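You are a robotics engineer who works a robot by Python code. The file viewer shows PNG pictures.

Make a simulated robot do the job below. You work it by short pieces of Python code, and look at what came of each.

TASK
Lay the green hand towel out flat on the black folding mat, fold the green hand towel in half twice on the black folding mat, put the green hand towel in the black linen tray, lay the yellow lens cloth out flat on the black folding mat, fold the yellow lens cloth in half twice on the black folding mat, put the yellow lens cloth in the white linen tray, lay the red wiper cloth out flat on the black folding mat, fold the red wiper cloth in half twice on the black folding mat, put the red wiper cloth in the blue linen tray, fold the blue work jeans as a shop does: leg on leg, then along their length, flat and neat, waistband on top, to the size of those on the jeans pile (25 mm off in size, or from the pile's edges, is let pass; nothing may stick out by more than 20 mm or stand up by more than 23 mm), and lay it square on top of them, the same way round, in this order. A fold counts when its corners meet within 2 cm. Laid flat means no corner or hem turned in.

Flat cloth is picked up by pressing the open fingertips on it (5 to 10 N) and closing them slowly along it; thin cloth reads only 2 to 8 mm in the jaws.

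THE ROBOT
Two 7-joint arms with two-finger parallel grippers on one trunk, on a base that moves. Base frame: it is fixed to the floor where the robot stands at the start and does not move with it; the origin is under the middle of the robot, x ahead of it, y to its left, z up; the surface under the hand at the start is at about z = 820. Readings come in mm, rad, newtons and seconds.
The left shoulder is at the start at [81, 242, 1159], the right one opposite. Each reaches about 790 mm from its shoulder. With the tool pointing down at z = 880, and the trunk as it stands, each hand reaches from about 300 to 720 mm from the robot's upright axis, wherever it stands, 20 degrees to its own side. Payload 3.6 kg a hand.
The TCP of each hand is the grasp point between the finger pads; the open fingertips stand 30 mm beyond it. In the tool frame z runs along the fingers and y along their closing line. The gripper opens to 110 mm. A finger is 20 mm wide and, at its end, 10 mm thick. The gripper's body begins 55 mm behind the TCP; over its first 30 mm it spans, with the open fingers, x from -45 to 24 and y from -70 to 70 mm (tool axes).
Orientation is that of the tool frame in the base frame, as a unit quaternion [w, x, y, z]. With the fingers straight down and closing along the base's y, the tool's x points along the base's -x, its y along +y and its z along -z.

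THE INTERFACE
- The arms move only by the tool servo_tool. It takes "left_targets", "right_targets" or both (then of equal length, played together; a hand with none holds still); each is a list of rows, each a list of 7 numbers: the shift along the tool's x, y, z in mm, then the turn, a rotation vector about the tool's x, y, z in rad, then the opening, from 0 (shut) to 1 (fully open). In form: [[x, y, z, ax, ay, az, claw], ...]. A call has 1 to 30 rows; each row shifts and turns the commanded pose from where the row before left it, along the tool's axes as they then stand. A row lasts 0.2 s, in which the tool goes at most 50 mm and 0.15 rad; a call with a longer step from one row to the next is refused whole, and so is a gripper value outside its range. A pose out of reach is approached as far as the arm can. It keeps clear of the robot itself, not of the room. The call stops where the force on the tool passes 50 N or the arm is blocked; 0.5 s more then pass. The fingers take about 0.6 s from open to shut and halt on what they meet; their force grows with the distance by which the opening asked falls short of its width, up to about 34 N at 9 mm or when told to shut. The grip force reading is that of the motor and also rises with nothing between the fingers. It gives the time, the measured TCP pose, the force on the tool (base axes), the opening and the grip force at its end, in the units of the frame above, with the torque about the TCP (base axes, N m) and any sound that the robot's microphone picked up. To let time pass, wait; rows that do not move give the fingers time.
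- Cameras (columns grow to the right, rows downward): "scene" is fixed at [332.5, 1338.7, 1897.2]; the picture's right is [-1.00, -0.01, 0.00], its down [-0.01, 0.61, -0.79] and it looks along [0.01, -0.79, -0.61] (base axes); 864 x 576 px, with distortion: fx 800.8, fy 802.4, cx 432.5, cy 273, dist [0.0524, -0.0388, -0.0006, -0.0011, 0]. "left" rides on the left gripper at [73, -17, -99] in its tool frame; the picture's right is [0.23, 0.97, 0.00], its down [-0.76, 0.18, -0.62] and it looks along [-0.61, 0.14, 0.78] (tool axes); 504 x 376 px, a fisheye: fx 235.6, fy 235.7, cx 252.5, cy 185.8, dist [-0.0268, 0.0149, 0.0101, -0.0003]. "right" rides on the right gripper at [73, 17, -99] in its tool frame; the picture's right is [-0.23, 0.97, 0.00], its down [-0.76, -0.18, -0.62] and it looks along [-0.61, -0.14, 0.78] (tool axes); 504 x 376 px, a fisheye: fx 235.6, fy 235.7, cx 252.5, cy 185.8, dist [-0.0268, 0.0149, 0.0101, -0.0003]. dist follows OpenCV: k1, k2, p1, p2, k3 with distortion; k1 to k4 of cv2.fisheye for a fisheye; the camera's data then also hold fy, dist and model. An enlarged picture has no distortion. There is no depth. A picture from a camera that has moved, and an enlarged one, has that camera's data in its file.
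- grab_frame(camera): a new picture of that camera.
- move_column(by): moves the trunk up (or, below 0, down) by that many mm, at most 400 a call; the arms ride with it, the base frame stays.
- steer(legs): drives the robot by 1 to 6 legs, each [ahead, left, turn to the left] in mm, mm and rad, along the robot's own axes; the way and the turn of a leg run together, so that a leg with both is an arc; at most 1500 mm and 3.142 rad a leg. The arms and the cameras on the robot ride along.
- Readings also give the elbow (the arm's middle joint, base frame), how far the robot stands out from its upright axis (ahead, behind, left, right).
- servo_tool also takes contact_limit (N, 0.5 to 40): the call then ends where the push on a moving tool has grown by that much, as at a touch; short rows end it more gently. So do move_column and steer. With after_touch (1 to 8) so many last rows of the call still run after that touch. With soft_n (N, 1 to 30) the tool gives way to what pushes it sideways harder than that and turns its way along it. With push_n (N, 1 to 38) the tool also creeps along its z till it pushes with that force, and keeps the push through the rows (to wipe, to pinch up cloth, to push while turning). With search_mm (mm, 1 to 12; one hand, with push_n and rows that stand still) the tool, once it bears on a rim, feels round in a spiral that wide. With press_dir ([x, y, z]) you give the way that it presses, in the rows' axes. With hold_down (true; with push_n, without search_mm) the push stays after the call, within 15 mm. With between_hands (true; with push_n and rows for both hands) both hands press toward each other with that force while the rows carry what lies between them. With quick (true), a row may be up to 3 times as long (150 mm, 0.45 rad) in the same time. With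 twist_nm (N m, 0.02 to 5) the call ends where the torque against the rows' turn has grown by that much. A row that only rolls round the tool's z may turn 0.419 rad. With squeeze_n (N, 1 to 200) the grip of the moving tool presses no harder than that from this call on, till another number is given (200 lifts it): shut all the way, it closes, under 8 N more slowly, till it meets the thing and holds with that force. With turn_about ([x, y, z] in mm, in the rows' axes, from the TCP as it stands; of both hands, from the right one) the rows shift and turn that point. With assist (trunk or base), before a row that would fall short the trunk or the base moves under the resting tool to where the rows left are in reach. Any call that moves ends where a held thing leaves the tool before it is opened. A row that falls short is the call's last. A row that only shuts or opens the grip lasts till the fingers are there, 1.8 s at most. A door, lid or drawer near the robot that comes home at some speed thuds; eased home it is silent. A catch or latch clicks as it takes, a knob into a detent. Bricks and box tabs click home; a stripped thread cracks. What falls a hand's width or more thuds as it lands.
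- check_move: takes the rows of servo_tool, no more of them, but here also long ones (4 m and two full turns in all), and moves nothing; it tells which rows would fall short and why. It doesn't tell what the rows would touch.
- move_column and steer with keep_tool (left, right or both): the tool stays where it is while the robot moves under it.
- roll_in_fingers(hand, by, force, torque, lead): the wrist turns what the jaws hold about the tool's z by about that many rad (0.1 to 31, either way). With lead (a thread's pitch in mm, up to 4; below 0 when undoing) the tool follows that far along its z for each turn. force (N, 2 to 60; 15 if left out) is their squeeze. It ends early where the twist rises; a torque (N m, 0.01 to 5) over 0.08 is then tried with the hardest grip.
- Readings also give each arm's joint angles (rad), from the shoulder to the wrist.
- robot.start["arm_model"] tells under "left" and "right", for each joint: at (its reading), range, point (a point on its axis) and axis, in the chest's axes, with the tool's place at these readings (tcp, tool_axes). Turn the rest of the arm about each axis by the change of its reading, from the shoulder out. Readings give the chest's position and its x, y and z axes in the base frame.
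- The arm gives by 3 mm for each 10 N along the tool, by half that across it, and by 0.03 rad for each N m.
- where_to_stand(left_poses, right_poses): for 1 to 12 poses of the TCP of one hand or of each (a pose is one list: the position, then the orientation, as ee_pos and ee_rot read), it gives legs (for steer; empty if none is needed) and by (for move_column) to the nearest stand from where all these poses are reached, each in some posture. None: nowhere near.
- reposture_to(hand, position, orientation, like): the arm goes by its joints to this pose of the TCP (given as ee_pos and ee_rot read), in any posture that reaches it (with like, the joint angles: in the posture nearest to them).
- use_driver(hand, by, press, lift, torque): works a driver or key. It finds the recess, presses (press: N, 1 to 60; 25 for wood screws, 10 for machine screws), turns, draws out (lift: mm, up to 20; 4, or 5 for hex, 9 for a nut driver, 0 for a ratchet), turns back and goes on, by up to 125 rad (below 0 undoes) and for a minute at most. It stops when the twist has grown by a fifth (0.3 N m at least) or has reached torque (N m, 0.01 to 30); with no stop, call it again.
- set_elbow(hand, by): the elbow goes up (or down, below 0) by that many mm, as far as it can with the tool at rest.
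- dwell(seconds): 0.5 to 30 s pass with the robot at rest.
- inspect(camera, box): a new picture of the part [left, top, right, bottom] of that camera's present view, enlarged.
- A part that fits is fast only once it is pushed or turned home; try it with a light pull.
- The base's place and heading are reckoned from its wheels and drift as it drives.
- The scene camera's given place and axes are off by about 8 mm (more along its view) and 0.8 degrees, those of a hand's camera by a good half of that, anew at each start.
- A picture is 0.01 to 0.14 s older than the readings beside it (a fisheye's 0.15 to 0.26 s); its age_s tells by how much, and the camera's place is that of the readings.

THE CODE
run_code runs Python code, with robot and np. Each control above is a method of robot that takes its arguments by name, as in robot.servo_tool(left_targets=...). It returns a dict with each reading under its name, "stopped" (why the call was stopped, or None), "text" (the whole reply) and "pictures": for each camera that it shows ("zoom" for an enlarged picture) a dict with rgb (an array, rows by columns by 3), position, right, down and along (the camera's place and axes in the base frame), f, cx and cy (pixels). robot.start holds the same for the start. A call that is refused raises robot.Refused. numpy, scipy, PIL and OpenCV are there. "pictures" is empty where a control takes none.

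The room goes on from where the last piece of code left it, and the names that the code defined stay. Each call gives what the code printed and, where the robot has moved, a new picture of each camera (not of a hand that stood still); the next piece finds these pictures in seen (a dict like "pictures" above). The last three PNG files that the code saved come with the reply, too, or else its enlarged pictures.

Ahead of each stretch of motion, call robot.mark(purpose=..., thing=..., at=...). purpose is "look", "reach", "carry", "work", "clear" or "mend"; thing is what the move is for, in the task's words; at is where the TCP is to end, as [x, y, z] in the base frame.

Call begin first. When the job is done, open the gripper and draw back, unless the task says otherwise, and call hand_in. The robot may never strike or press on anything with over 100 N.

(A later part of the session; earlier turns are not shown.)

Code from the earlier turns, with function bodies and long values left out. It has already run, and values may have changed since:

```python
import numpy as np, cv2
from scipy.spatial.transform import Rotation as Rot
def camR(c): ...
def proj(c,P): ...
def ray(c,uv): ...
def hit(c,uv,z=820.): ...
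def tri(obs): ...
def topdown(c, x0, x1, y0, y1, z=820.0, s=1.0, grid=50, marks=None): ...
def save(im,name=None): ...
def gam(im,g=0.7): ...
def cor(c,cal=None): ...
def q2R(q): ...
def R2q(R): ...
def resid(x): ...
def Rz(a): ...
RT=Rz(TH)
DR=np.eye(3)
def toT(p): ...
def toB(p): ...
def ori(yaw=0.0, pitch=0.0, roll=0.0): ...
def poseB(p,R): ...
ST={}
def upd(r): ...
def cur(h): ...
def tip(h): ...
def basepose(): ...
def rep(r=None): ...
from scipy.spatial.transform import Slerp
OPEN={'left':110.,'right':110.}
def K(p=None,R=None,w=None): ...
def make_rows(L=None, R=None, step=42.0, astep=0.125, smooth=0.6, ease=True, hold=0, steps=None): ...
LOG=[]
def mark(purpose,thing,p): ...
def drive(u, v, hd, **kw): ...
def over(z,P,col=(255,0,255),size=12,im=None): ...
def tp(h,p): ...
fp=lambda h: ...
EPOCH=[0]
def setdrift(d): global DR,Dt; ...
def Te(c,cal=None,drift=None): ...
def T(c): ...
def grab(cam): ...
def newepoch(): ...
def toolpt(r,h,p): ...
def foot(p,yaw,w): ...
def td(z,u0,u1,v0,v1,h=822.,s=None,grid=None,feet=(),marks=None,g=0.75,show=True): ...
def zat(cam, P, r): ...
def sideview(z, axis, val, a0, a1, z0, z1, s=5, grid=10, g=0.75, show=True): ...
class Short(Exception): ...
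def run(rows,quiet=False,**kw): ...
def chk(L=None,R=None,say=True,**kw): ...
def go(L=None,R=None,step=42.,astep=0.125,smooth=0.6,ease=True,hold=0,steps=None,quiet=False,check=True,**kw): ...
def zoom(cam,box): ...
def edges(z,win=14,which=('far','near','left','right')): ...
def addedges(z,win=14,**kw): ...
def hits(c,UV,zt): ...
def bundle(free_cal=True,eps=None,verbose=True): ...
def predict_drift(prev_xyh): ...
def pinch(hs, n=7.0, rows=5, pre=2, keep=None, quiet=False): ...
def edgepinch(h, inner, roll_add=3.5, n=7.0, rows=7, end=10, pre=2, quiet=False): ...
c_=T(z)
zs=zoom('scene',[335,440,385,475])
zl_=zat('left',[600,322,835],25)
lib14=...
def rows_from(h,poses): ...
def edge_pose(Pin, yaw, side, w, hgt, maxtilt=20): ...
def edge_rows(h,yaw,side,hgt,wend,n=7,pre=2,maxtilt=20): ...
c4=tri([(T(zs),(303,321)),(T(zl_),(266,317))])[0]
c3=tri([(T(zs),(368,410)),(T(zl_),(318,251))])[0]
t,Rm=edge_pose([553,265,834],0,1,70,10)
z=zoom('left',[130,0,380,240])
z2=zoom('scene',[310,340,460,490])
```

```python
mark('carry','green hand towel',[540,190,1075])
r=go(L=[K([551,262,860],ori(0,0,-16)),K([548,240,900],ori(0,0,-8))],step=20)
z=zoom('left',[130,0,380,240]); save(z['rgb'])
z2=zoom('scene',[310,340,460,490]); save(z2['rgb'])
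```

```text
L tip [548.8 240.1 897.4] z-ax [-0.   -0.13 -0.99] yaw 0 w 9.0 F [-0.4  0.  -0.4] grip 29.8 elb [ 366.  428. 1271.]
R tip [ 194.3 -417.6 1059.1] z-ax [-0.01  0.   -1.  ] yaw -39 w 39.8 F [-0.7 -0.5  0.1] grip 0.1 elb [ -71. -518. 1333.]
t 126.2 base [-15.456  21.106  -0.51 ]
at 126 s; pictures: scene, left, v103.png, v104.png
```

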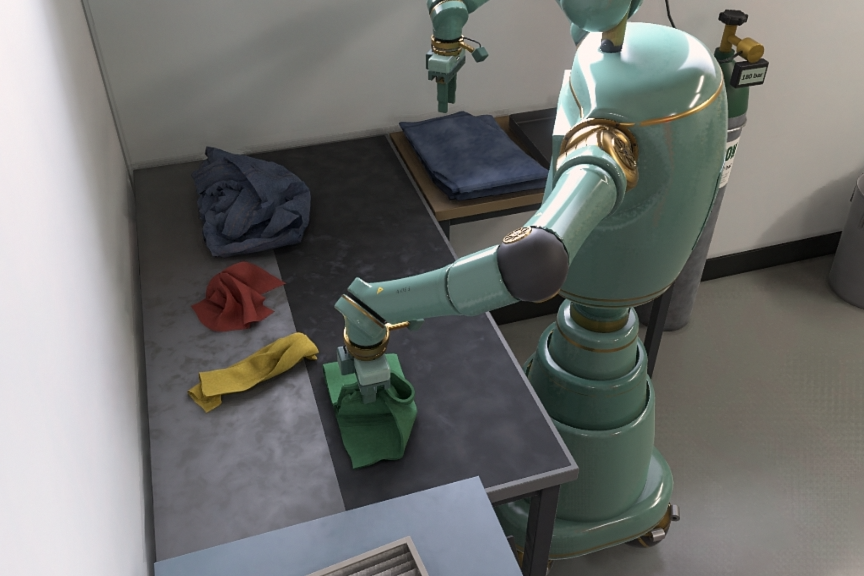

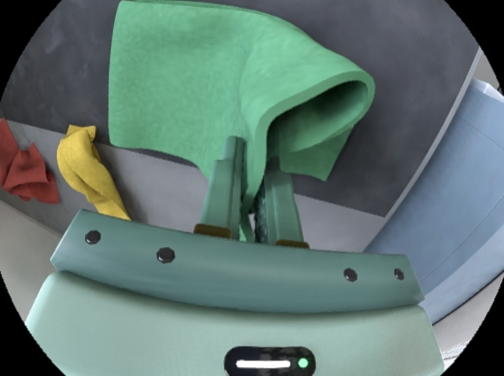

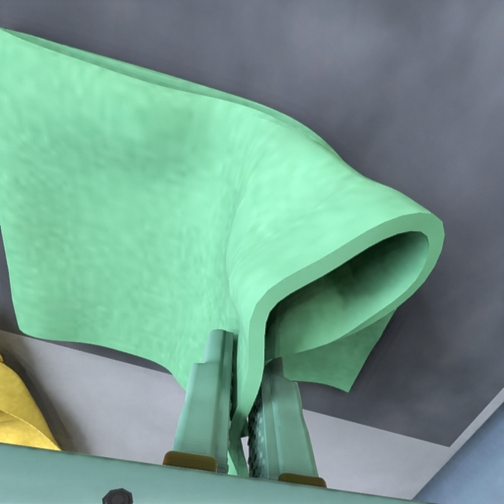

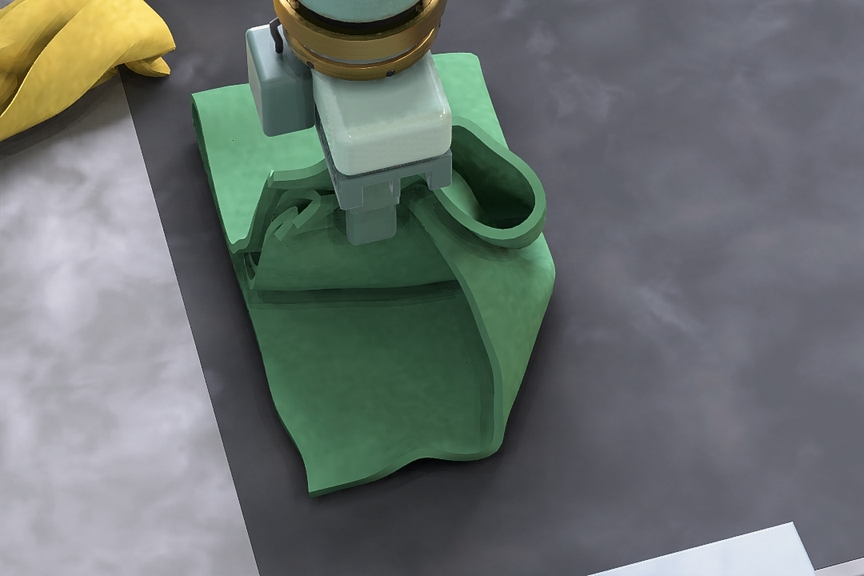

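```python
mark('mend','green hand towel',[552,274,836])
r=go(L=[K([551,266,860],ori(0,0,-18)),K([552,274,838],ori(0,0,-28))],step=18,quiet=True)
r=go(L=[K([552,284,842],ori(0,0,-28),30),K([552,325,858],ori(0,0,-20),44),K([545,310,915],ori(0,0,0),70)],steps=[10,16,30],smooth=0.3,ease=False,hold=1)
z2=zoom('scene',[310,390,450,485]); save(z2['rgb'])
z=zoom('left',[60,0,380,220]); td(z,440,640,60,360,h=838,grid=20);
```

```text
L tip [545.4 310.2 916.1] z-ax [ 0.   -0.01 -1.  ] yaw 0 w 69.8 F [-0.2  1.1  0. ] grip 0.1 elb [ 313.  471. 1216.]
R tip [ 194.  -417.1 1059.2] z-ax [-0.01  0.   -1.  ] yaw -39 w 39.8 F [ 0.1 -0.1 -1.4] grip 0.1 elb [ -72. -523. 1330.]
t 130.0 base [-15.456  21.106  -0.51 ]
at 130 s; pictures: scene, left, v105.png, v106.png
```

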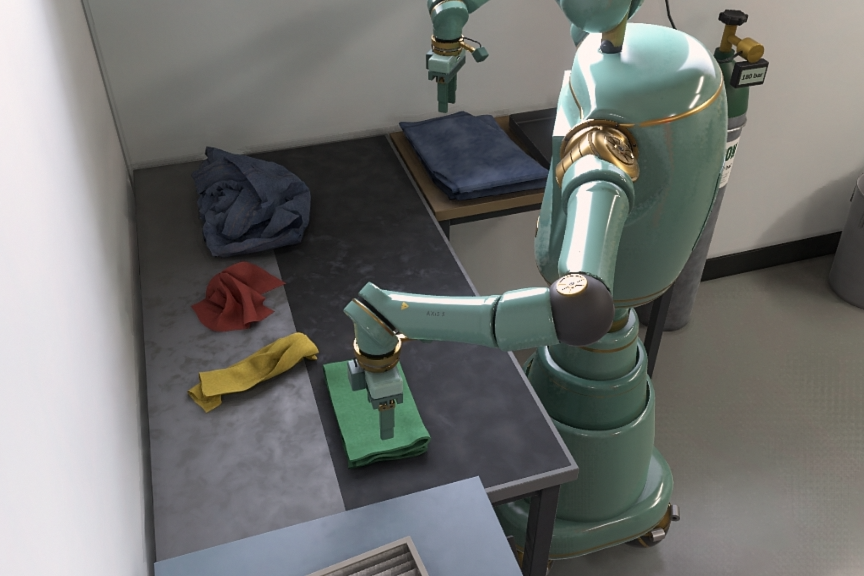

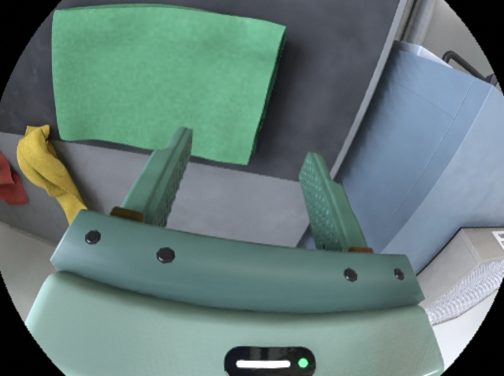

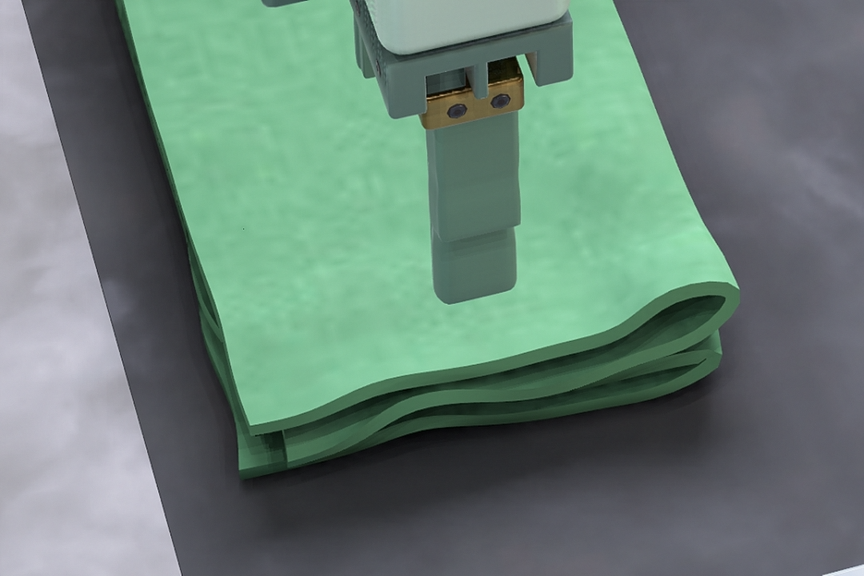

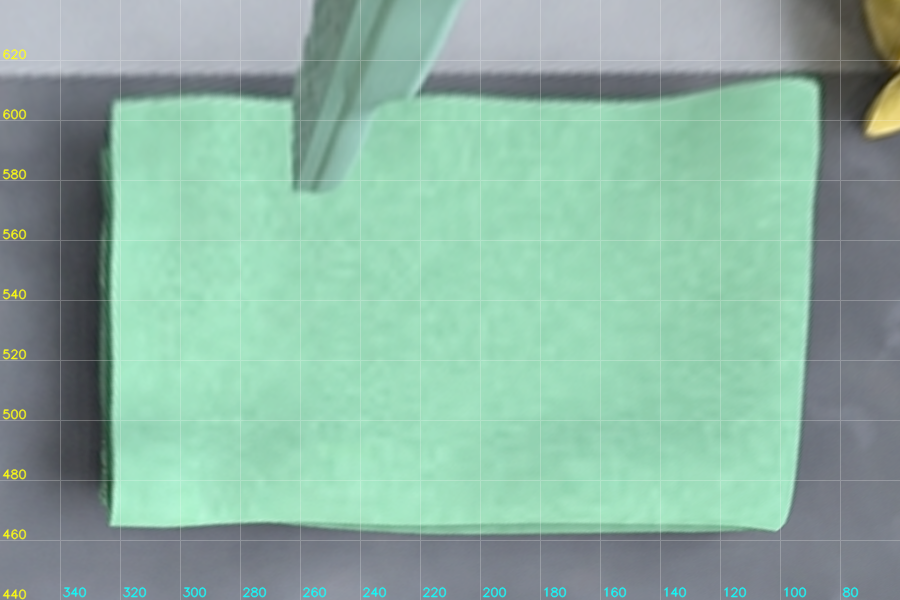

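```python
def lean(yaw,az,tilt):
    # hand with given yaw, fingertips leaning toward azimuth az (deg) by tilt (deg)
    a=np.radians(az); ax=np.array([np.sin(a),-np.cos(a),0])
    return Rot.from_rotvec(ax*np.radians(tilt)).as_matrix()@ori(yaw)
open('lib.py','a').write('''
def lean(yaw,az,tilt):
    a=np.radians(az); ax=np.array([np.sin(a),-np.cos(a),0])
    return Rot.from_rotvec(ax*np.radians(tilt)).as_matrix()@ori(yaw)
''')
print(lean(90,0,45).round(2))
for y0 in (0,-180):
  for vc in (250,300):
    pre=[K([540,250,880],ori(y0/2))] if y0 else []
    print(y0,vc); chk(L=pre+[K([535,215,860],ori(y0)),K([535,215,835]),K([430,(215+vc)/2,835],ori(y0+50)),K([330,vc,835],ori(y0+90)),K([300,vc,900]),K([190,vc+20,880],lean(y0+90,0,30)),K([190,vc+20,826],lean(y0+90,0,45)),K([250,vc+20,826]),K([300,vc,1050])])
print(ST['left_joint angles'])
```

```text
[[-0.   -0.71  0.71]
 [-1.    0.    0.  ]
 [-0.   -0.71 -0.71]]
0 250
32 rows; left hand would fall short: row 14, 15, 16, 17, 18, 19, 20, 21, 22, 23, 24, 25, 26 (row 14: joint 7 at its end (1 is at the shoulder); short by 30.0 mm and 0.052 rad; the last pose is in reach with the trunk moved by -250.0 mm; with assist the robot looks for a place from which the rows are in reach)
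0 300
32 rows; left hand would fall short: row 15, 16, 17, 18, 19, 20, 21, 22, 23, 24, 25, 26 (row 15: joint 4 at its end (1 is at the shoulder); short by 38.0 mm and 0.035 rad; the last pose is in reach with the trunk moved by 200.0 mm; with assist the robot looks for a place from which the rows are in reach)
-180 250
55 rows; left hand would fall short: row 20, 21, 22, 23, 24, 25, 26, 27 (row 20: joint 4 at its end (1 is at the shoulder); short by 39.0 mm and 0.035 rad; the last pose is in reach with the trunk moved by -250.0 mm; with assist the robot looks for a place from which the rows are in reach)
-180 300
55 rows; left hand would fall short: row 20, 21, 22, 23, 24, 25, 26, 27 (row 20: joint 4 at its end (1 is at the shoulder); short by 23.0 mm and 0.017 rad; the last pose is in reach with the trunk moved by 200.0 mm; with assist the robot looks for a place from which the rows are in reach)
[-0.878, 1.491, 0.698, 1.81, 1.913, -1.543, 1.157]
at 130 s; pictures: scene
```

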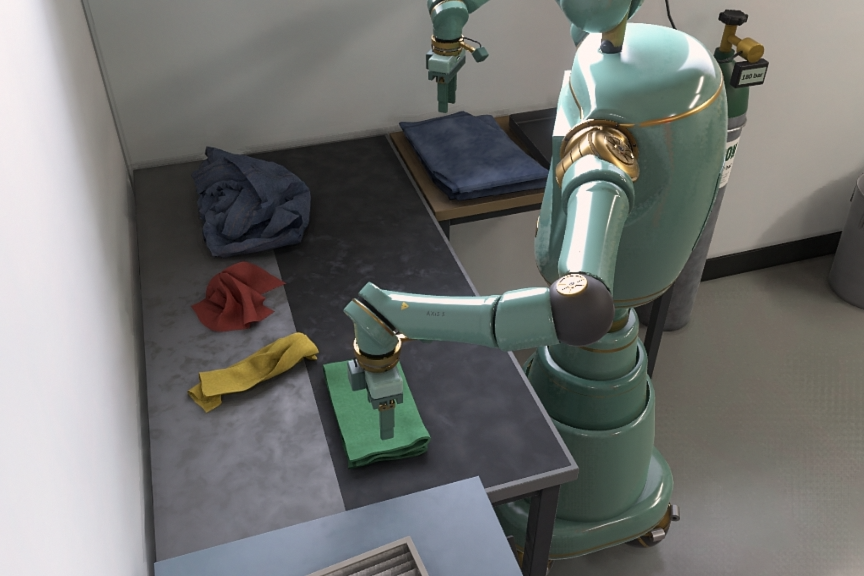

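```python
lib15=r'''
AM=robot.start['arm_model']
def fk(h,q):
    m=AM[h]; R=np.eye(3); t=np.zeros(3); ax=[]; pt=[]
    for i in range(7):
        a=np.array(m['axis'][i]); a=a/np.linalg.norm(a); p=np.array(m['point'][i])
        ax.append(R@a); pt.append(R@p+t)
        Ri=Rot.from_rotvec(a*(q[i]-m['at'][i])).as_matrix()
        t=R@(p-Ri@p)+t; R=R@Ri
    U,_,Vt=np.linalg.svd(np.array(m['tool_axes']).T)
    return R@np.array(m['tcp'])+t,R@U@Vt,np.array(ax),np.array(pt)
def chest(base=None,dz=0.):
    c=toT(ST['chest position']); R=RT.T@DR@np.array(ST['chest axes']).T; b=basepose()
    if base is not None:
        Q=Rz(np.radians(base[2])-b[2]); c=Q@(c-[b[0],b[1],0])+[base[0],base[1],0]; R=Q@R
    if dz:
        ang=-dz*0.00083; y=R[:,1]; fw=np.cross(y,[0,0,1])
        pitch=np.arcsin(-R[2,0]); ang=max(ang,-pitch)
        R=Rot.from_rotvec(y*ang).as_matrix()@R; c=c+[0,0,dz*.97]+fw*ang*356
    return c,R
def ik(h,t,Rm,q,C,it=40):
    c,Rc=C; p=Rc.T@(np.array(t,float)-30*Rm[:,2]-c); Rt=Rc.T@Rm; q=np.array(q,float); rg=np.array(AM[h]['range'])
    lo,hi=rg[:,0]+.03,rg[:,1]-.03; hi[3]=2.33
    for k in range(it):
        P,R,ax,pt=fk(h,q); e=np.r_[(p-P)/300,Rot.from_matrix(Rt@R.T).as_rotvec()]
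        if np.linalg.norm(e)<1e-3: break
        J=np.vstack([np.cross(ax,P-pt).T/300,ax.T]); W=np.ones(7)
        for rep_ in range(2):
            Jw=J*W; dq=W*(Jw.T@np.linalg.solve(Jw@Jw.T+2e-3*np.eye(6),e))
            W=np.where(((q+dq>hi)&(dq>0))|((q+dq<lo)&(dq<0)),.02,W)
        q=np.clip(q+np.clip(dq,-.3,.3),lo,hi)
    return q,np.linalg.norm(e[:3])*300,np.linalg.norm(e[3:]),c+Rc@pt[3],c+Rc@pt[5]
def sim(h,keys,base=None,dz=0.,q=None,say=True):
    C=chest(base,dz); q=np.array(ST[h+'_joint angles'] if q is None else q); P,R,_,_=fk(h,q)
    R=C[1]@R; t=C[0]+C[1]@P+30*R[:,2]; ok=True
    for k in keys:
        t1=t if k[0] is None else k[0]; R1=R if k[1] is None else k[1]
        n=int(max(np.linalg.norm(t1-t)/50,Rot.from_matrix(R.T@R1).magnitude()/.15))+1
        sl=Slerp([0,1],Rot.from_matrix(np.array([R,R1]))); worst=0
        for s in np.arange(1,n+1)/n:
            q,ep,er,elb,wr=ik(h,t+(t1-t)*s,sl(s).as_matrix(),q,C); worst=max(worst,ep+er*200)
        ok&=worst<3
        if say: print(np.round(t1),'err %.0f'%worst,q.round(2),'elbow',elb.round(0),'wrist',wr.round(0))
        t,R=t1,R1
    return q,ok
'''
open('lib.py','a').write(lib15); exec(lib15)
P,R,_,_=fk('left',ST['left_joint angles']); C=chest(); print(C[0]+C[1]@P,cur('left')[0])
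slide=[K([540,215,870],ori(-80)),K([540,207,835]),K([440,20,835],ori(-35)),K([330,-200,835],ori(10)),K([330,-200,900])]
chk(L=slide)
q,ok=sim('left',slide)
for base in ([-250,-20,-90],[-230,20,-80]):
    print(base)
    sim('left',[K([190,-175,890],lean(-90,0,30)),K([190,-175,826],lean(-90,0,45)),K([245,-175,826]),K([260,-175,1060]),K([-195,-620,1050],lean(-180,-90,40)),K([-195,-472,835])],base=base,q=q)
```

```text
[545.6527 310.5635 944.8895] [545.2892 310.4392 946.1   ]
28 rows; every row is in reach
[540. 215. 870.] err 0 [-1.1   1.86  0.63  1.84  1.83 -1.15 -0.05] elbow [ 393.  405. 1252.] wrist [ 540.  215. 1090.]
[540. 207. 835.] err 0 [-1.1   2.03  0.44  1.77  1.82 -0.88 -0.09] elbow [ 420.  367. 1265.] wrist [ 540.  207. 1055.]
[440.  20. 835.] err 32 [-1.12  2.54  0.51  2.03  1.63 -0.75  1.44] elbow [ 462.  220. 1301.] wrist [ 444.   39. 1075.]
[ 330. -200.  835.] err 230 [-1.12  2.54  0.86  2.14  1.67 -0.88  2.49] elbow [ 460.  213. 1309.] wrist [ 397.  -22. 1153.]
[ 330. -200.  900.] err 212 [-1.12  2.54  1.    2.14  1.82 -1.03  2.5 ] elbow [ 460.  211. 1312.] wrist [ 390.  -40. 1186.]
[-250, -20, -90]
[ 190. -175.  890.] err 103 [-0.99  1.84  0.01  2.33  1.13 -1.58  1.86] elbow [ 291. -170. 1248.] wrist [ 120. -234. 1024.]
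[ 190. -175.  826.] err 113 [-1.12  1.75  0.14  2.33  1.24 -1.74  1.74] elbow [ 270. -222. 1256.] wrist [ 129. -192. 1005.]
[ 245. -175.  826.] err 85 [-1.12  1.75  0.14  2.33  1.13 -1.74  1.78] elbow [ 270. -222. 1256.] wrist [ 129. -192. 1005.]
[ 260. -175. 1060.] err 152 [ 0.18  2.39 -0.73  2.33  1.65 -1.33  1.16] elbow [ 218.  -87. 1451.] wrist [ 208. -276. 1232.]
[-195. -620. 1050.] err 162 [-1.12  2.54  1.16  1.94  1.34 -1.23  0.34] elbow [ 146. -342. 1317.] wrist [-108. -457. 1239.]
[-195. -472.  835.] err 180 [-1.12  2.54  0.66  2.29  0.74 -1.1   0.91] elbow [ 153. -341. 1304.] wrist [ -61. -351. 1110.]
[-230, 20, -80]
[ 190. -175.  890.] err 53 [-1.12  2.38  0.32  2.33  1.39 -1.48  1.98] elbow [ 263. -187. 1288.] wrist [  91. -217. 1057.]
[ 190. -175.  826.] err 104 [-1.12  2.54  0.18  2.33  1.31 -1.55  2.26] elbow [ 232. -219. 1297.] wrist [  92. -205. 1044.]
[ 245. -175.  826.] err 79 [-1.12  2.54  0.05  2.32  1.18 -1.43  2.19] elbow [ 235. -217. 1295.] wrist [ 118. -185. 1033.]
[ 260. -175. 1060.] err 98 [-0.36  2.54 -0.    2.33  1.85 -1.47  1.48] elbow [ 217. -108. 1452.] wrist [ 142. -262. 1218.]
[-195. -620. 1050.] err 216 [-1.12  2.54  1.2   1.9   1.28 -1.01  0.13] elbow [ 215. -228. 1318.] wrist [ -13. -394. 1253.]
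[-195. -472.  835.] err 251 [-1.12  2.54  0.79  2.21  0.75 -0.92  0.65] elbow [ 221. -227. 1307.] wrist [   2. -305. 1134.]
at 130 s; pictures: scene
```

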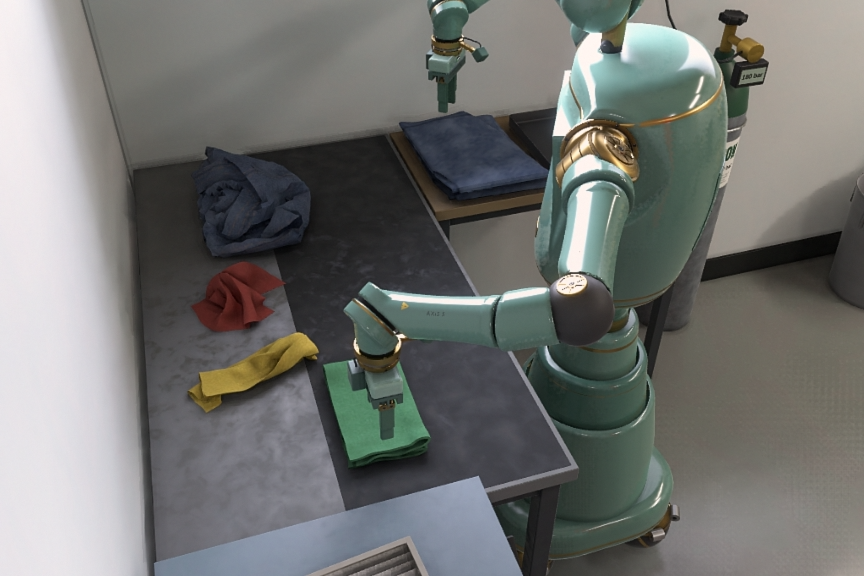

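```python
lib16=r'''
_rng=np.random.default_rng(0)
def sols(h,t,Rm,base=None,dz=0.,n=14):
    C=chest(base,dz); rg=np.array(AM[h]['range']); out=[]
    for i in range(n):
        q=np.array(AM[h]['at']) if i==0 else _rng.uniform(rg[:,0],rg[:,1])
        if i: q[1]=_rng.uniform(0,1.5); q[0]=_rng.uniform(0,2.9); q[2]=_rng.uniform(-2.4,0); q[5]=abs(q[5])*np.sign(AM[h]['at'][5]) if i%2 else q[5]
        q,ep,er,elb,wr=ik(h,t,Rm,q,C,it=50)
        if ep+er*200<2: out.append((q,elb,wr))
    return out
'''
open('lib.py','a').write(lib16); exec(lib16)
for base in ([-250,-20,-90],[-250,60,-75],[-300,80,-60],[-200,120,-80]):
    print('base',base)
    for name,t,Rm in (('clamp',[220,-175,826],lean(-90,0,45)),('tray0',[-195,-620,1050],lean(-180,-90,40)),('tray1',[-195,-472,835],lean(-180,-90,40))):
        s=sols('left',t,Rm,base,n=8); print('  ',name,len(s))
        for q,e,w in s[:3]: print('      ',q.round(2),e.round(0),w.round(0))
```

```text
base [-250, -20, -90]
   clamp 0
   tray0 6
       [ 1.18  0.25 -0.99  1.71  1.17 -2.11  0.16] [  43. -361. 1103.] [-195. -479. 1219.]
       [ 1.93  0.32 -1.95  1.71  1.43 -1.37  0.4 ] [  64. -379. 1302.] [-195. -479. 1219.]
       [ 1.67  0.38 -1.62  1.71  1.37 -1.66  0.34] [  78. -383. 1232.] [-195. -479. 1219.]
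   tray1 3
       [ 0.94  0.42 -1.59  1.94  0.71 -1.84  0.59] [  91. -302. 1038.] [-195. -331. 1004.]
       [ 1.19  0.38 -1.87  1.94  0.82 -1.77  0.81] [  81. -343. 1090.] [-195. -331. 1004.]
       [ 0.87  0.42 -1.51  1.94  0.68 -1.85  0.52] [  91. -288. 1023.] [-195. -331. 1004.]
base [-250, 60, -75]
   clamp 6
       [ 1.21  0.95 -1.98  2.08  1.36 -2.25  1.97] [ 274.  -47. 1135.] [  64. -175.  982.]
       [-0.11 -0.01  0.02  2.08 -0.12 -1.94  0.22] [-14.  98. 925.] [  64. -175.  982.]
       [ 0.82  0.99 -1.5   2.08  1.31 -2.45  1.88] [ 268.    0. 1089.] [  64. -175.  982.]
   tray0 8
       [ 1.56 -0.22 -1.39  0.8   1.22 -1.34 -0.35] [ -20. -248. 1206.] [-195. -478. 1219.]
       [ 1.88 -0.29 -2.13  0.8   1.82 -0.95 -0.32] [ -35. -245. 1281.] [-195. -478. 1219.]
       [ 1.3  -0.36 -0.76  0.8   0.69 -1.54 -0.55] [ -55. -234. 1152.] [-195. -479. 1219.]
   tray1 6
       [ 1.02  0.05 -1.52  1.4   0.67 -1.43  0.1 ] [  49. -182. 1047.] [-195. -331. 1004.]
       [ 0.53 -0.16 -0.84  1.4   0.23 -1.46 -0.51] [-33. -93. 966.] [-195. -331. 1004.]
       [ 0.89  0.03 -1.35  1.4   0.58 -1.47 -0.03] [  39. -160. 1020.] [-195. -331. 1004.]
base [-300, 80, -60]
   clamp 6
       [ 1.24  0.69 -1.85  1.75  1.22 -2.05  1.5 ] [ 208.   34. 1121.] [  64. -175.  982.]
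       [ 1.36  0.66 -2.01  1.75  1.26 -1.97  1.55] [ 209.   18. 1142.] [  64. -175.  982.]
       [ 1.18  0.7  -1.76  1.75  1.19 -2.1   1.48] [ 206.   43. 1108.] [  64. -175.  982.]
   tray0 0
   tray1 7
       [ 1.09 -0.2  -1.57  1.06  0.72 -1.11 -0.24] [ -14. -114. 1070.] [-195. -330. 1004.]
       [ 1.31 -0.24 -1.93  1.06  0.9  -0.97 -0.02] [ -11. -140. 1120.] [-195. -330. 1004.]
       [ 1.1  -0.2  -1.6   1.05  0.73 -1.1  -0.23] [ -13. -116. 1073.] [-195. -331. 1004.]
base [-200, 120, -80]
   clamp 5
       [ 1.36  0.78 -2.11  1.99  1.56 -2.23  2.11] [ 284.  -84. 1147.] [  64. -175.  982.]
       [-0.01 -0.26  0.09  1.99 -0.4  -1.83  0.13] [-31.  94. 933.] [  64. -175.  982.]
       [-0.01 -0.26  0.09  1.99  1.58  1.83  2.12] [-30.  94. 933.] [  64. -175.  982.]
   tray0 0
   tray1 6
       [ 1.06 -0.1  -1.46  1.06  0.66 -1.3   0.  ] [  31. -159. 1062.] [-195. -331. 1004.]
       [ 1.04 -0.11 -1.41  1.06  0.63 -1.31 -0.02] [  29. -155. 1057.] [-195. -331. 1004.]
       [ 1.39 -0.16 -2.02  1.06 -2.74  1.09  2.86] [  23. -196. 1139.] [-195. -330. 1004.]
at 130 s; pictures: none, as the robot has not moved
```

```python
mark('carry','green hand towel',[325,-200,835])
r=go(L=[K([540,230,885],ori(-60),84),K([540,207,860],ori(-80),84),K([540,207,838])],steps=[40,30,20],smooth=0.3,quiet=True)
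w=OPEN['left']/110
r=run({'left_targets':[[0,0,0,0,0,0,w]]*2},push_n=3)
zz=tip('left')[2]
r=go(L=[K([485,110,zz],ori(-58))],step=24,push_n=3)
z2=zoom('scene',[330,300,490,460]); save(z2['rgb'])
```

```text
L tip [538.9 205.6 838.7] z-ax [-0.  0. -1.] yaw -80 w 84.4 F [0.2 0.6 2.2] grip 0.1 elb [ 422.  355. 1276.]
R tip [ 193.9 -417.4 1059. ] z-ax [-0.01  0.   -1.  ] yaw -39 w 39.8 F [ 0.5 -0.7 -0.6] grip 0.0 elb [ -71. -518. 1332.]
t 133.8 base [-15.456  21.106  -0.51 ]
L tip [485.  111.5 837.8] z-ax [-0.  0. -1.] yaw -58 w 84.4 F [0.7 0.7 2.8] grip 0.0 elb [ 458.  274. 1293.]
R tip [ 193.9 -417.4 1059.1] z-ax [-0.01  0.   -1.  ] yaw -39 w 39.8 F [0.3 0.6 0.2] grip 0.2 elb [ -71. -518. 1332.]
t 135.6 base [-15.456  21.106  -0.51 ]
at 136 s; pictures: scene, left, v107.png
```

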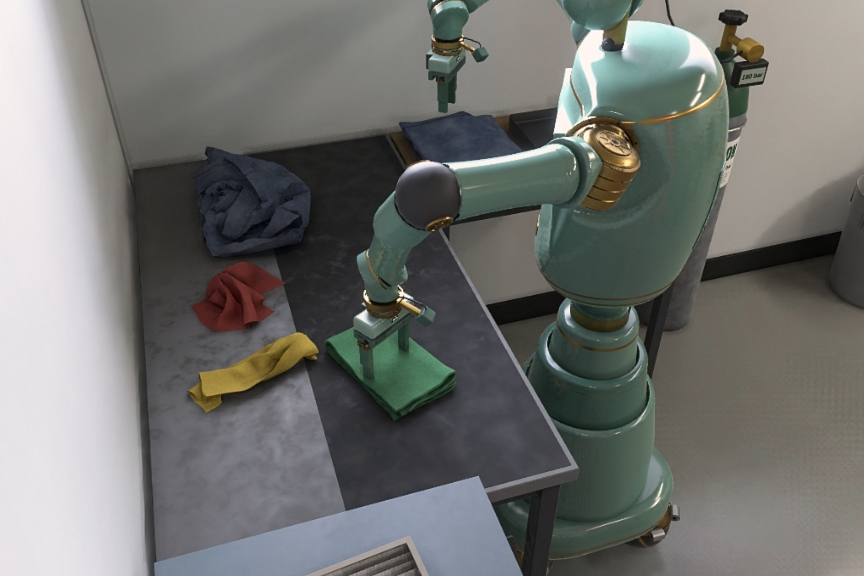

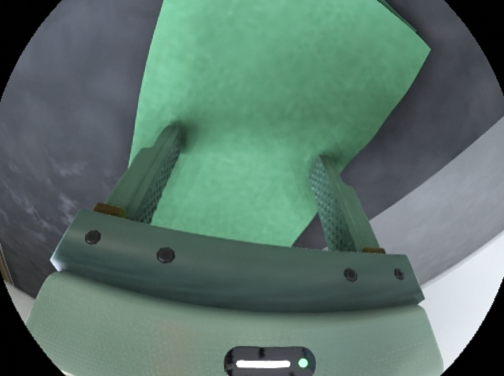

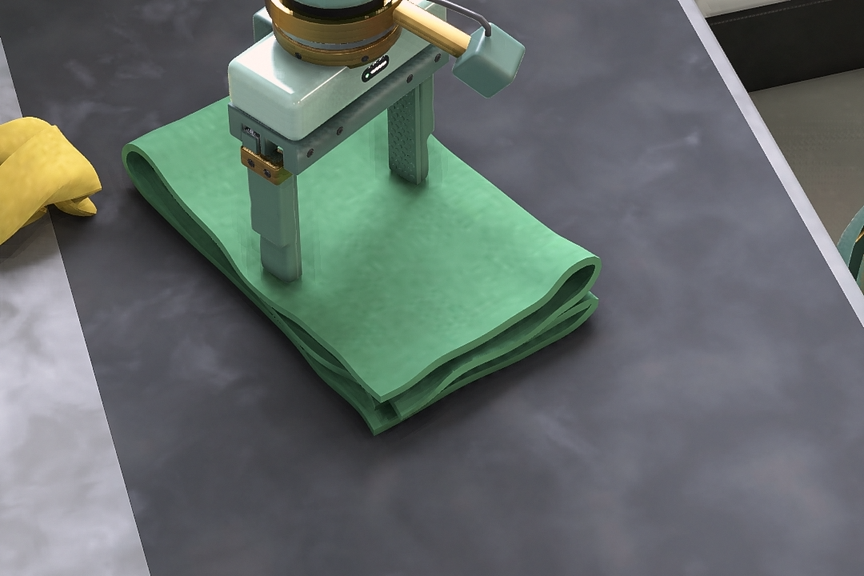

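```python
r=go(L=[K([420,-40,zz],ori(-28)),K([365,-160,zz],ori(3)),K([321,-200,zz],ori(10))],step=30,push_n=3,quiet=True)
r=go(L=[K([321,-200,880]),K([305,-190,930],ori(0),70)],step=35)
z2=zoom('scene',[370,210,510,320]); save(z2['rgb'])
z=zoom('left',[100,0,400,240]); td(z,170,470,-320,-90,h=835,grid=20);
print(ST['left_joint angles'])
```

```text
Traceback (most recent call last):
  File "code74", line 2, in <module>
    r=go(L=[K([420,-40,zz],ori(-28)),K([365,-160,zz],ori(3)),K([321,-200,zz],ori(10))],step=30,push_n=3,quiet=True)
Short: not moved: left hand would fall short: row 3, 4, 5, 6, 7, 8, 9, 10, 11, 12 (row 3: joint 1, 2 at its end (1 is at the shoulder); short by 4.0 mm and 0.017 rad; another posture of the arm reaches the last pose; with assist the robot looks for a place from which the rows are in reach)
at 136 s; pictures: scene
```

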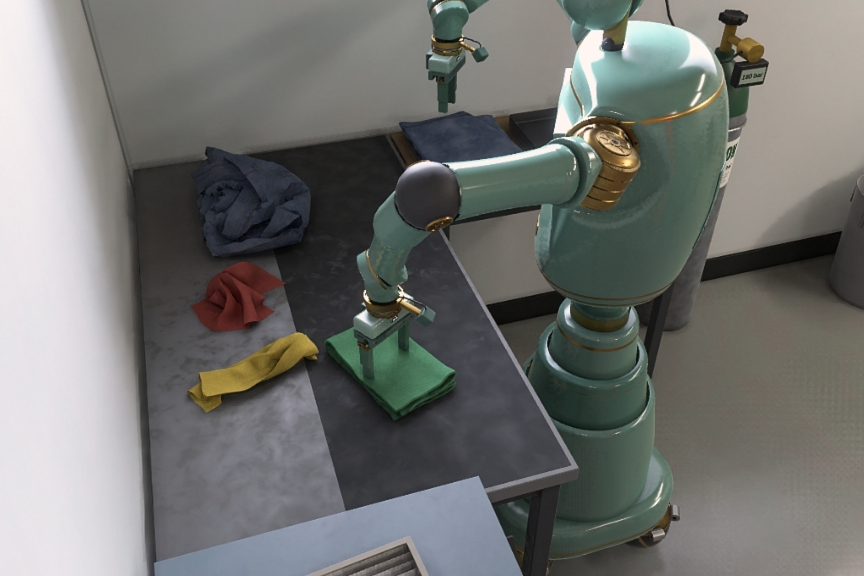

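```python
tgt=np.array([480,105,985.]); Rm=ori(-110)
s=sols('left',tgt,Rm,n=10)
for q,e,w in s: print(q.round(2),e.round(0))
good=[x for x in s if x[0][5]<0 and -2.2<x[0][2]<-1.2 and x[0][1]<1.3]
like=min(good,key=lambda x:abs(x[0][2]+1.7))[0]; print(like,ST['left_joint angles'])
mark('mend','green hand towel',tgt)
r=go(L=[K([485,115,990],ori(-70),100)],quiet=True)
pb=poseB(tgt+[0,0,30],Rm)
r=upd(robot.reposture_to(hand='left',position=[float(x) for x in pb[:3]],orientation=[float(x) for x in pb[3:]],like=[float(x) for x in like])); rep(r); print(ST['left_joint angles'])
z2=zoom('scene',[310,300,490,440]); td(z2,330,630,-50,280,h=835,grid=20,feet=[([482,108],-110,100)]);
```

```text
[ 1.01  1.16 -0.91  2.13  2.12 -2.15  0.21] [ 399.  380. 1164.]
[ 1.17  1.2  -1.11  2.13  2.1  -2.03  0.16] [ 402.  383. 1185.]
[ 0.98  1.15 -0.87  2.13  2.13 -2.18  0.23] [ 398.  379. 1159.]
[-0.63  2.27  0.35  2.13  2.09 -1.05 -0.27] [ 406.  324. 1379.]
[ 1.38  1.22 -1.36  2.13  2.07 -1.91  0.11] [ 405.  385. 1208.]
[ 2.32  1.07 -2.48  2.13 -1.86  1.35  2.25] [ 410.  361. 1321.]
[ 1.384   1.2225 -1.3598  2.13    2.0726 -1.9113  0.1058] [-1.119, 2.367, 0.379, 1.936, 1.665, -0.709, 0.731]
L tip [480.6 104.8 985.3] z-ax [-0.  0. -1.] yaw -110 w 100.4 F [ 0.9 -0.6 -0.2] grip 0.1 elb [ 407.  384. 1206.]
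R tip [ 193.9 -417.3 1059.2] z-ax [-0.01  0.   -1.  ] yaw -39 w 39.8 F [-0.2  0.3  0.2] grip 0.0 elb [ -71. -518. 1332.]
t 141.0 base [-15.456  21.106  -0.51 ]
[1.368, 1.222, -1.337, 2.131, 2.08, -1.925, 0.112]
at 141 s; pictures: scene, left, v108.png
```

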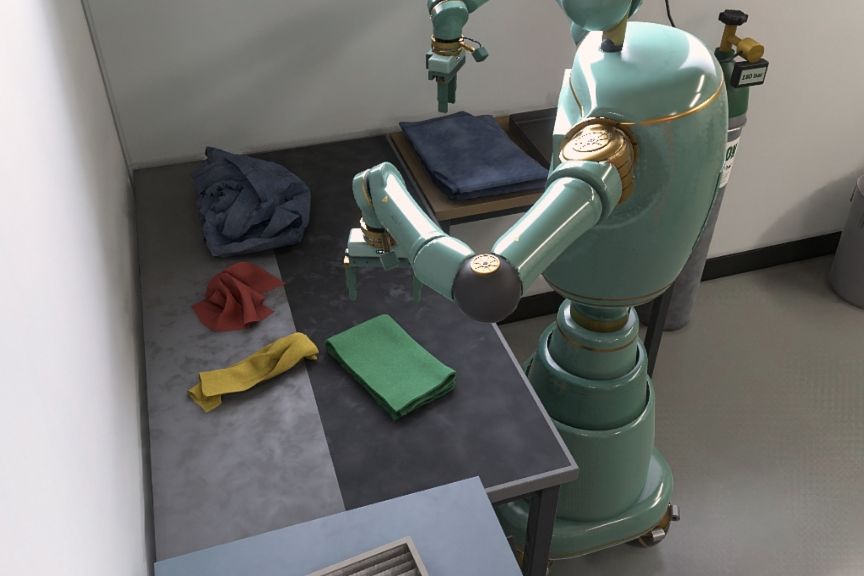

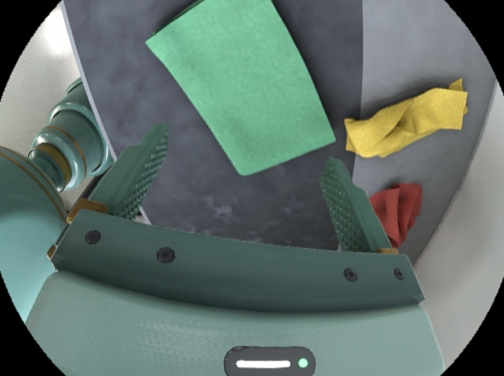

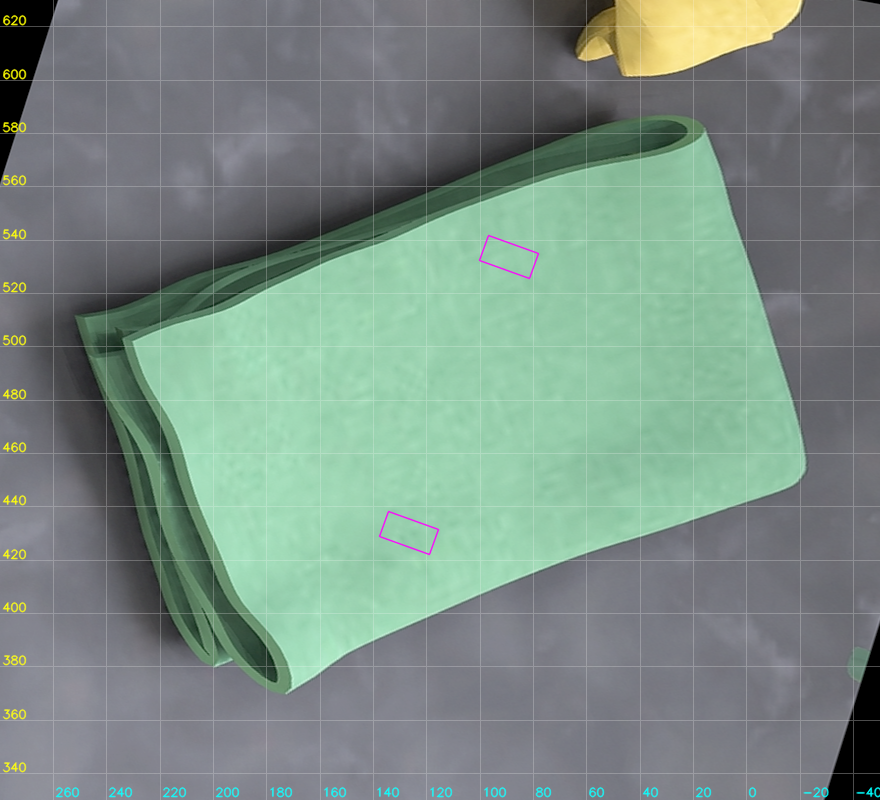

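```python
mark('carry','green hand towel',[318,-200,838])
path=[K([415,-40,838],ori(-80)),K([362,-160,838],ori(-48)),K([318,-200,838],ori(-39))]
t=chk(L=[K([479,112,838])]+path)
if 'every row' in t:
    r=go(L=[K([479,112,839])],quiet=True)
    r=run({'left_targets':[[0,0,0,0,0,0,OPEN['left']/110]]},push_n=3,quiet=True)
    zz=tip('left')[2]
    r=go(L=[K([k[0][0],k[0][1],zz],k[1]) for k in path],step=30,push_n=3)
    r=go(L=[K([318,-200,880]),K([318,-195,960],ori(-42),70)],step=35)
    z2=zoom('scene',[370,210,510,320]); save(z2['rgb'])
    z=zoom('left',[60,0,400,240]); td(z,170,470,-320,-90,h=835,grid=20);
```

```text
15 rows; every row is in reach
L tip [ 315.9 -200.5  835.9] z-ax [ 0.    0.01 -1.  ] yaw -39 w 100.4 F [1.1 0.4 4.1] grip 0.0 elb [ 399.   76. 1092.]
R tip [ 194.  -417.5 1059. ] z-ax [-0.01  0.   -1.  ] yaw -39 w 39.8 F [-0.  -1.4 -0.1] grip 0.0 elb [ -68. -519. 1330.]
t 146.0 base [-15.456  21.106  -0.51 ]
L tip [ 318.9 -193.5  960.9] z-ax [-0.   -0.01 -1.  ] yaw -42 w 69.8 F [ 0.  -0.2  0.6] grip 0.0 elb [ 432.   75. 1175.]
R tip [ 194.  -417.6 1058.9] z-ax [-0.01  0.   -1.  ] yaw -39 w 39.8 F [ 1.  -0.4 -0.1] grip 0.0 elb [ -70. -516. 1329.]
t 147.6 base [-15.456  21.106  -0.51 ]
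at 148 s; pictures: scene, left, v109.png, v110.png
```

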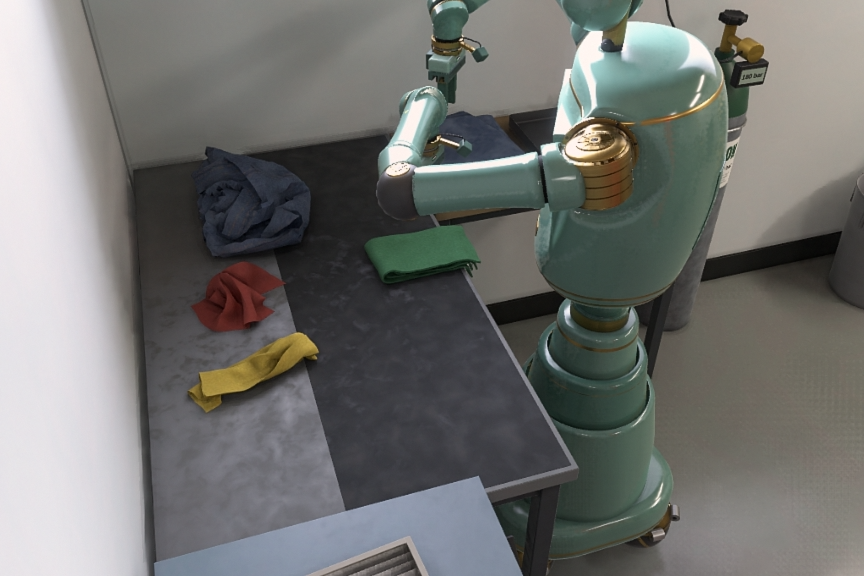

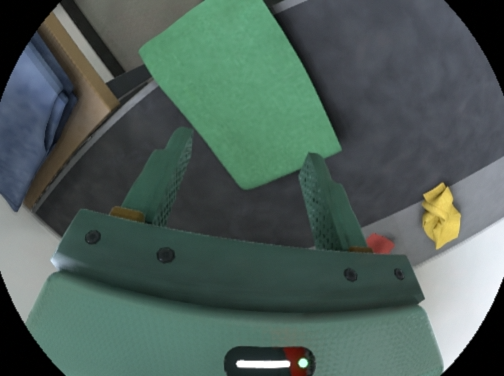

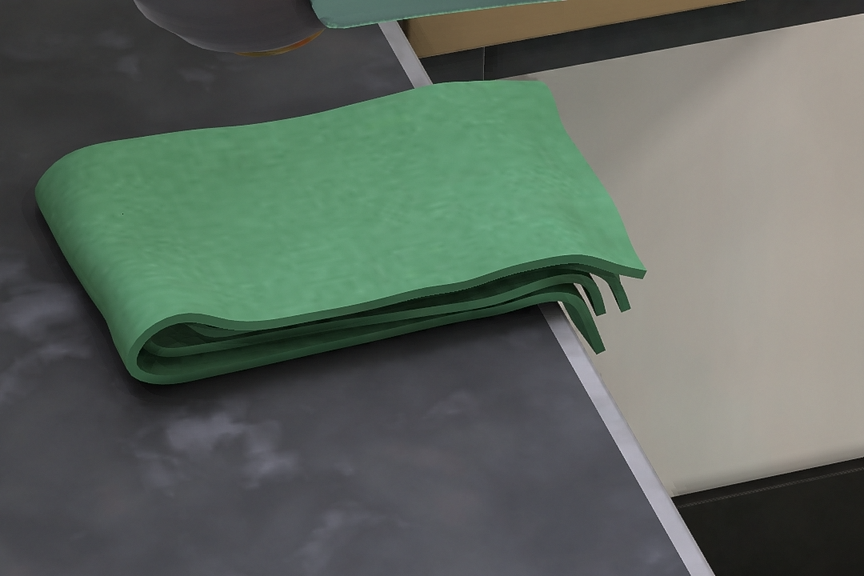

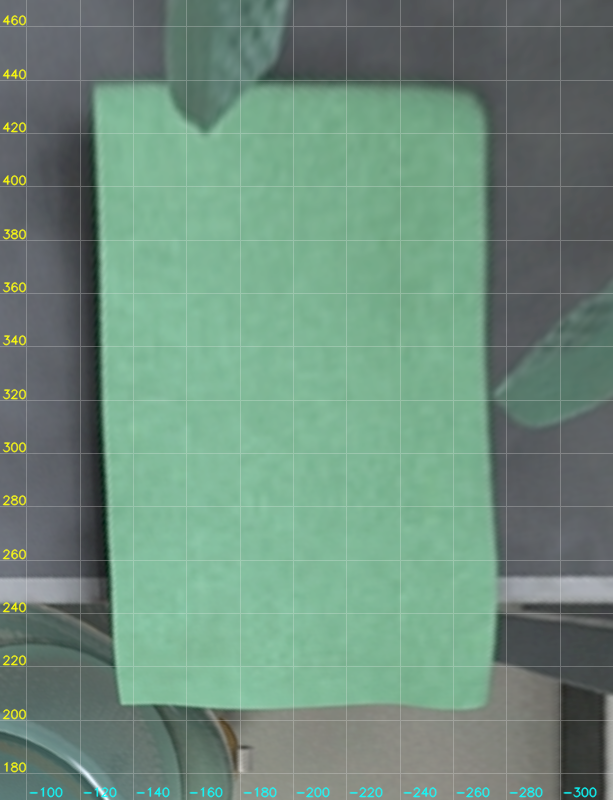

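```python
sideview(z2,'v',-133,190,300,780,860,s=6)
def drive2(u,v,hd,**kw):
    prev=list(ST['robot x, y, heading']); b=basepose(); dt=np.radians(hd)-b[2]
    r=drive(u,v,np.degrees(b[2]+dt*1.0),**kw); newepoch(); predict_drift(prev); print('predicted base',basepose().round(3)); return r
mark('reach','green hand towel',[240,-185,822])
r=drive2(-260,50,-77,keep_tool='left')
print(LOG[-1][-120:])
```

```text
L tip [ 309.5 -216.   958.4] z-ax [-0. -0. -1.] yaw -44 w 69.8 F [-0.5 -0.8 -0.7] grip 0.0 elb [ 300.   71. 1236.]
R tip [-458.2 -393.3 1060. ] z-ax [-0.    0.01 -1.  ] yaw -89 w 39.8 F [-0.3 -0.9 -0.2] grip 0.1 elb [-707. -256. 1332.]
t 154.8 base [-256.72    49.052   -1.381]
predicted base [-257.139   45.161   -1.349]
: [-239.3, -71.3, 1240.9]
chest axes: [[0.4854, -0.8681, -0.1044], [0.8728, 0.4881, -0.0005], [0.0514, -0.0909, 0.9945]]
at 155 s; pictures: scene, right, left, v111.png
```

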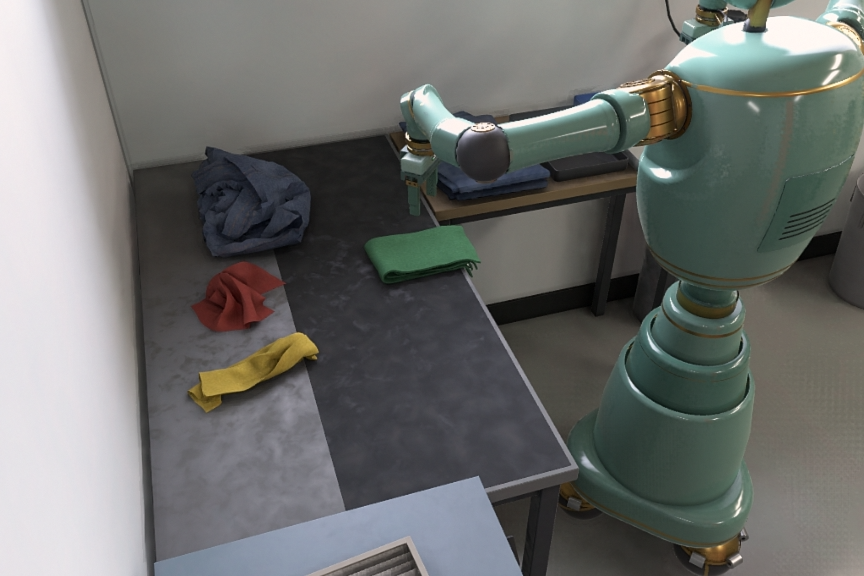

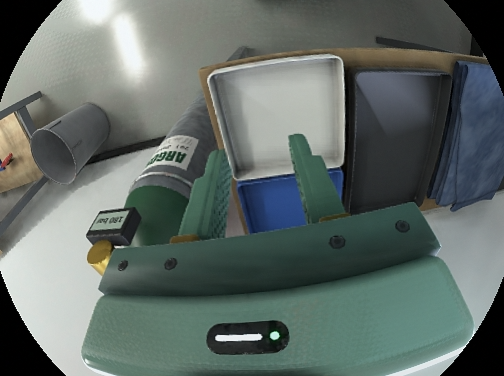

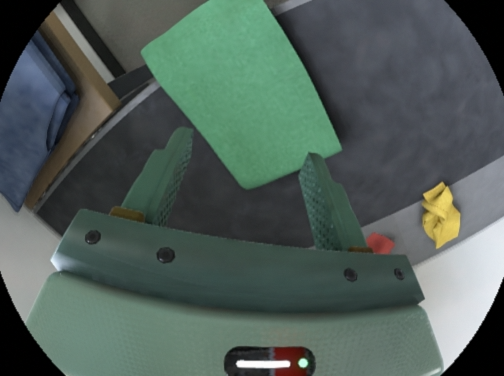

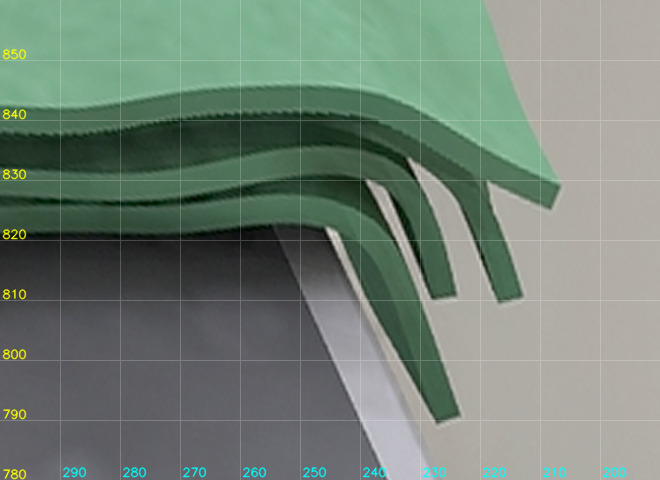

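```python
n1=zoom('left',[20,60,200,230]); n2=zoom('left',[260,0,330,40]); n3=zoom('left',[340,130,490,250])
print([addedges(q) for q in (n1,n2,n3)])
tray_r=zoom('right',[190,40,470,240])
sol=bundle(free_cal=False,eps=[EPOCH[0]]); rep()
zz_=zoom('left',[60,0,400,240]); td(zz_,170,470,-320,-90,h=835,grid=20)
td(tray_r,-560,100,-800,-330,h=855,grid=50)
def clamp_pose(Plow,w,tilt,yaw=-90,az=0):
    R=lean(yaw,az,tilt); y=R[:,1]*np.sign(R[2,1]); return K(np.array(Plow,float)+w/2*y,R,w)
vv=-190
keys=[K([200,vv,930],lean(-70,0,25),90),clamp_pose([170,vv,790],90,58),clamp_pose([205,vv,778],90,62),clamp_pose([238,vv,778],90,62),clamp_pose([232,vv,812],60,62),clamp_pose([236,vv,824],14,62)]
chk(L=keys)
```

```text
[{'far': 0, 'near': 31, 'left': 0, 'right': 6}, {'far': 0, 'near': 1, 'left': 0, 'right': 0}, {'far': 17, 'near': 0, 'left': 0, 'right': 0}]
{4: array([-5.6202,  9.6895,  0.0356])} max res 0.26 rms 0.11
L tip [ 316.5 -198.   958.4] z-ax [-0. -0. -1.] yaw -43 w 69.8 F [-0.5 -0.8 -0.7] grip 0.0 elb [ 299.   88. 1236.]
R tip [-445.8 -396.9 1060. ] z-ax [-0.    0.01 -1.  ] yaw -87 w 39.8 F [-0.3 -0.9 -0.2] grip 0.1 elb [-698. -267. 1332.]
t 154.8 base [-256.969   50.99    -1.353]
15 rows; every row is in reach
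at 155 s; pictures: scene, v112.png, v113.png
```

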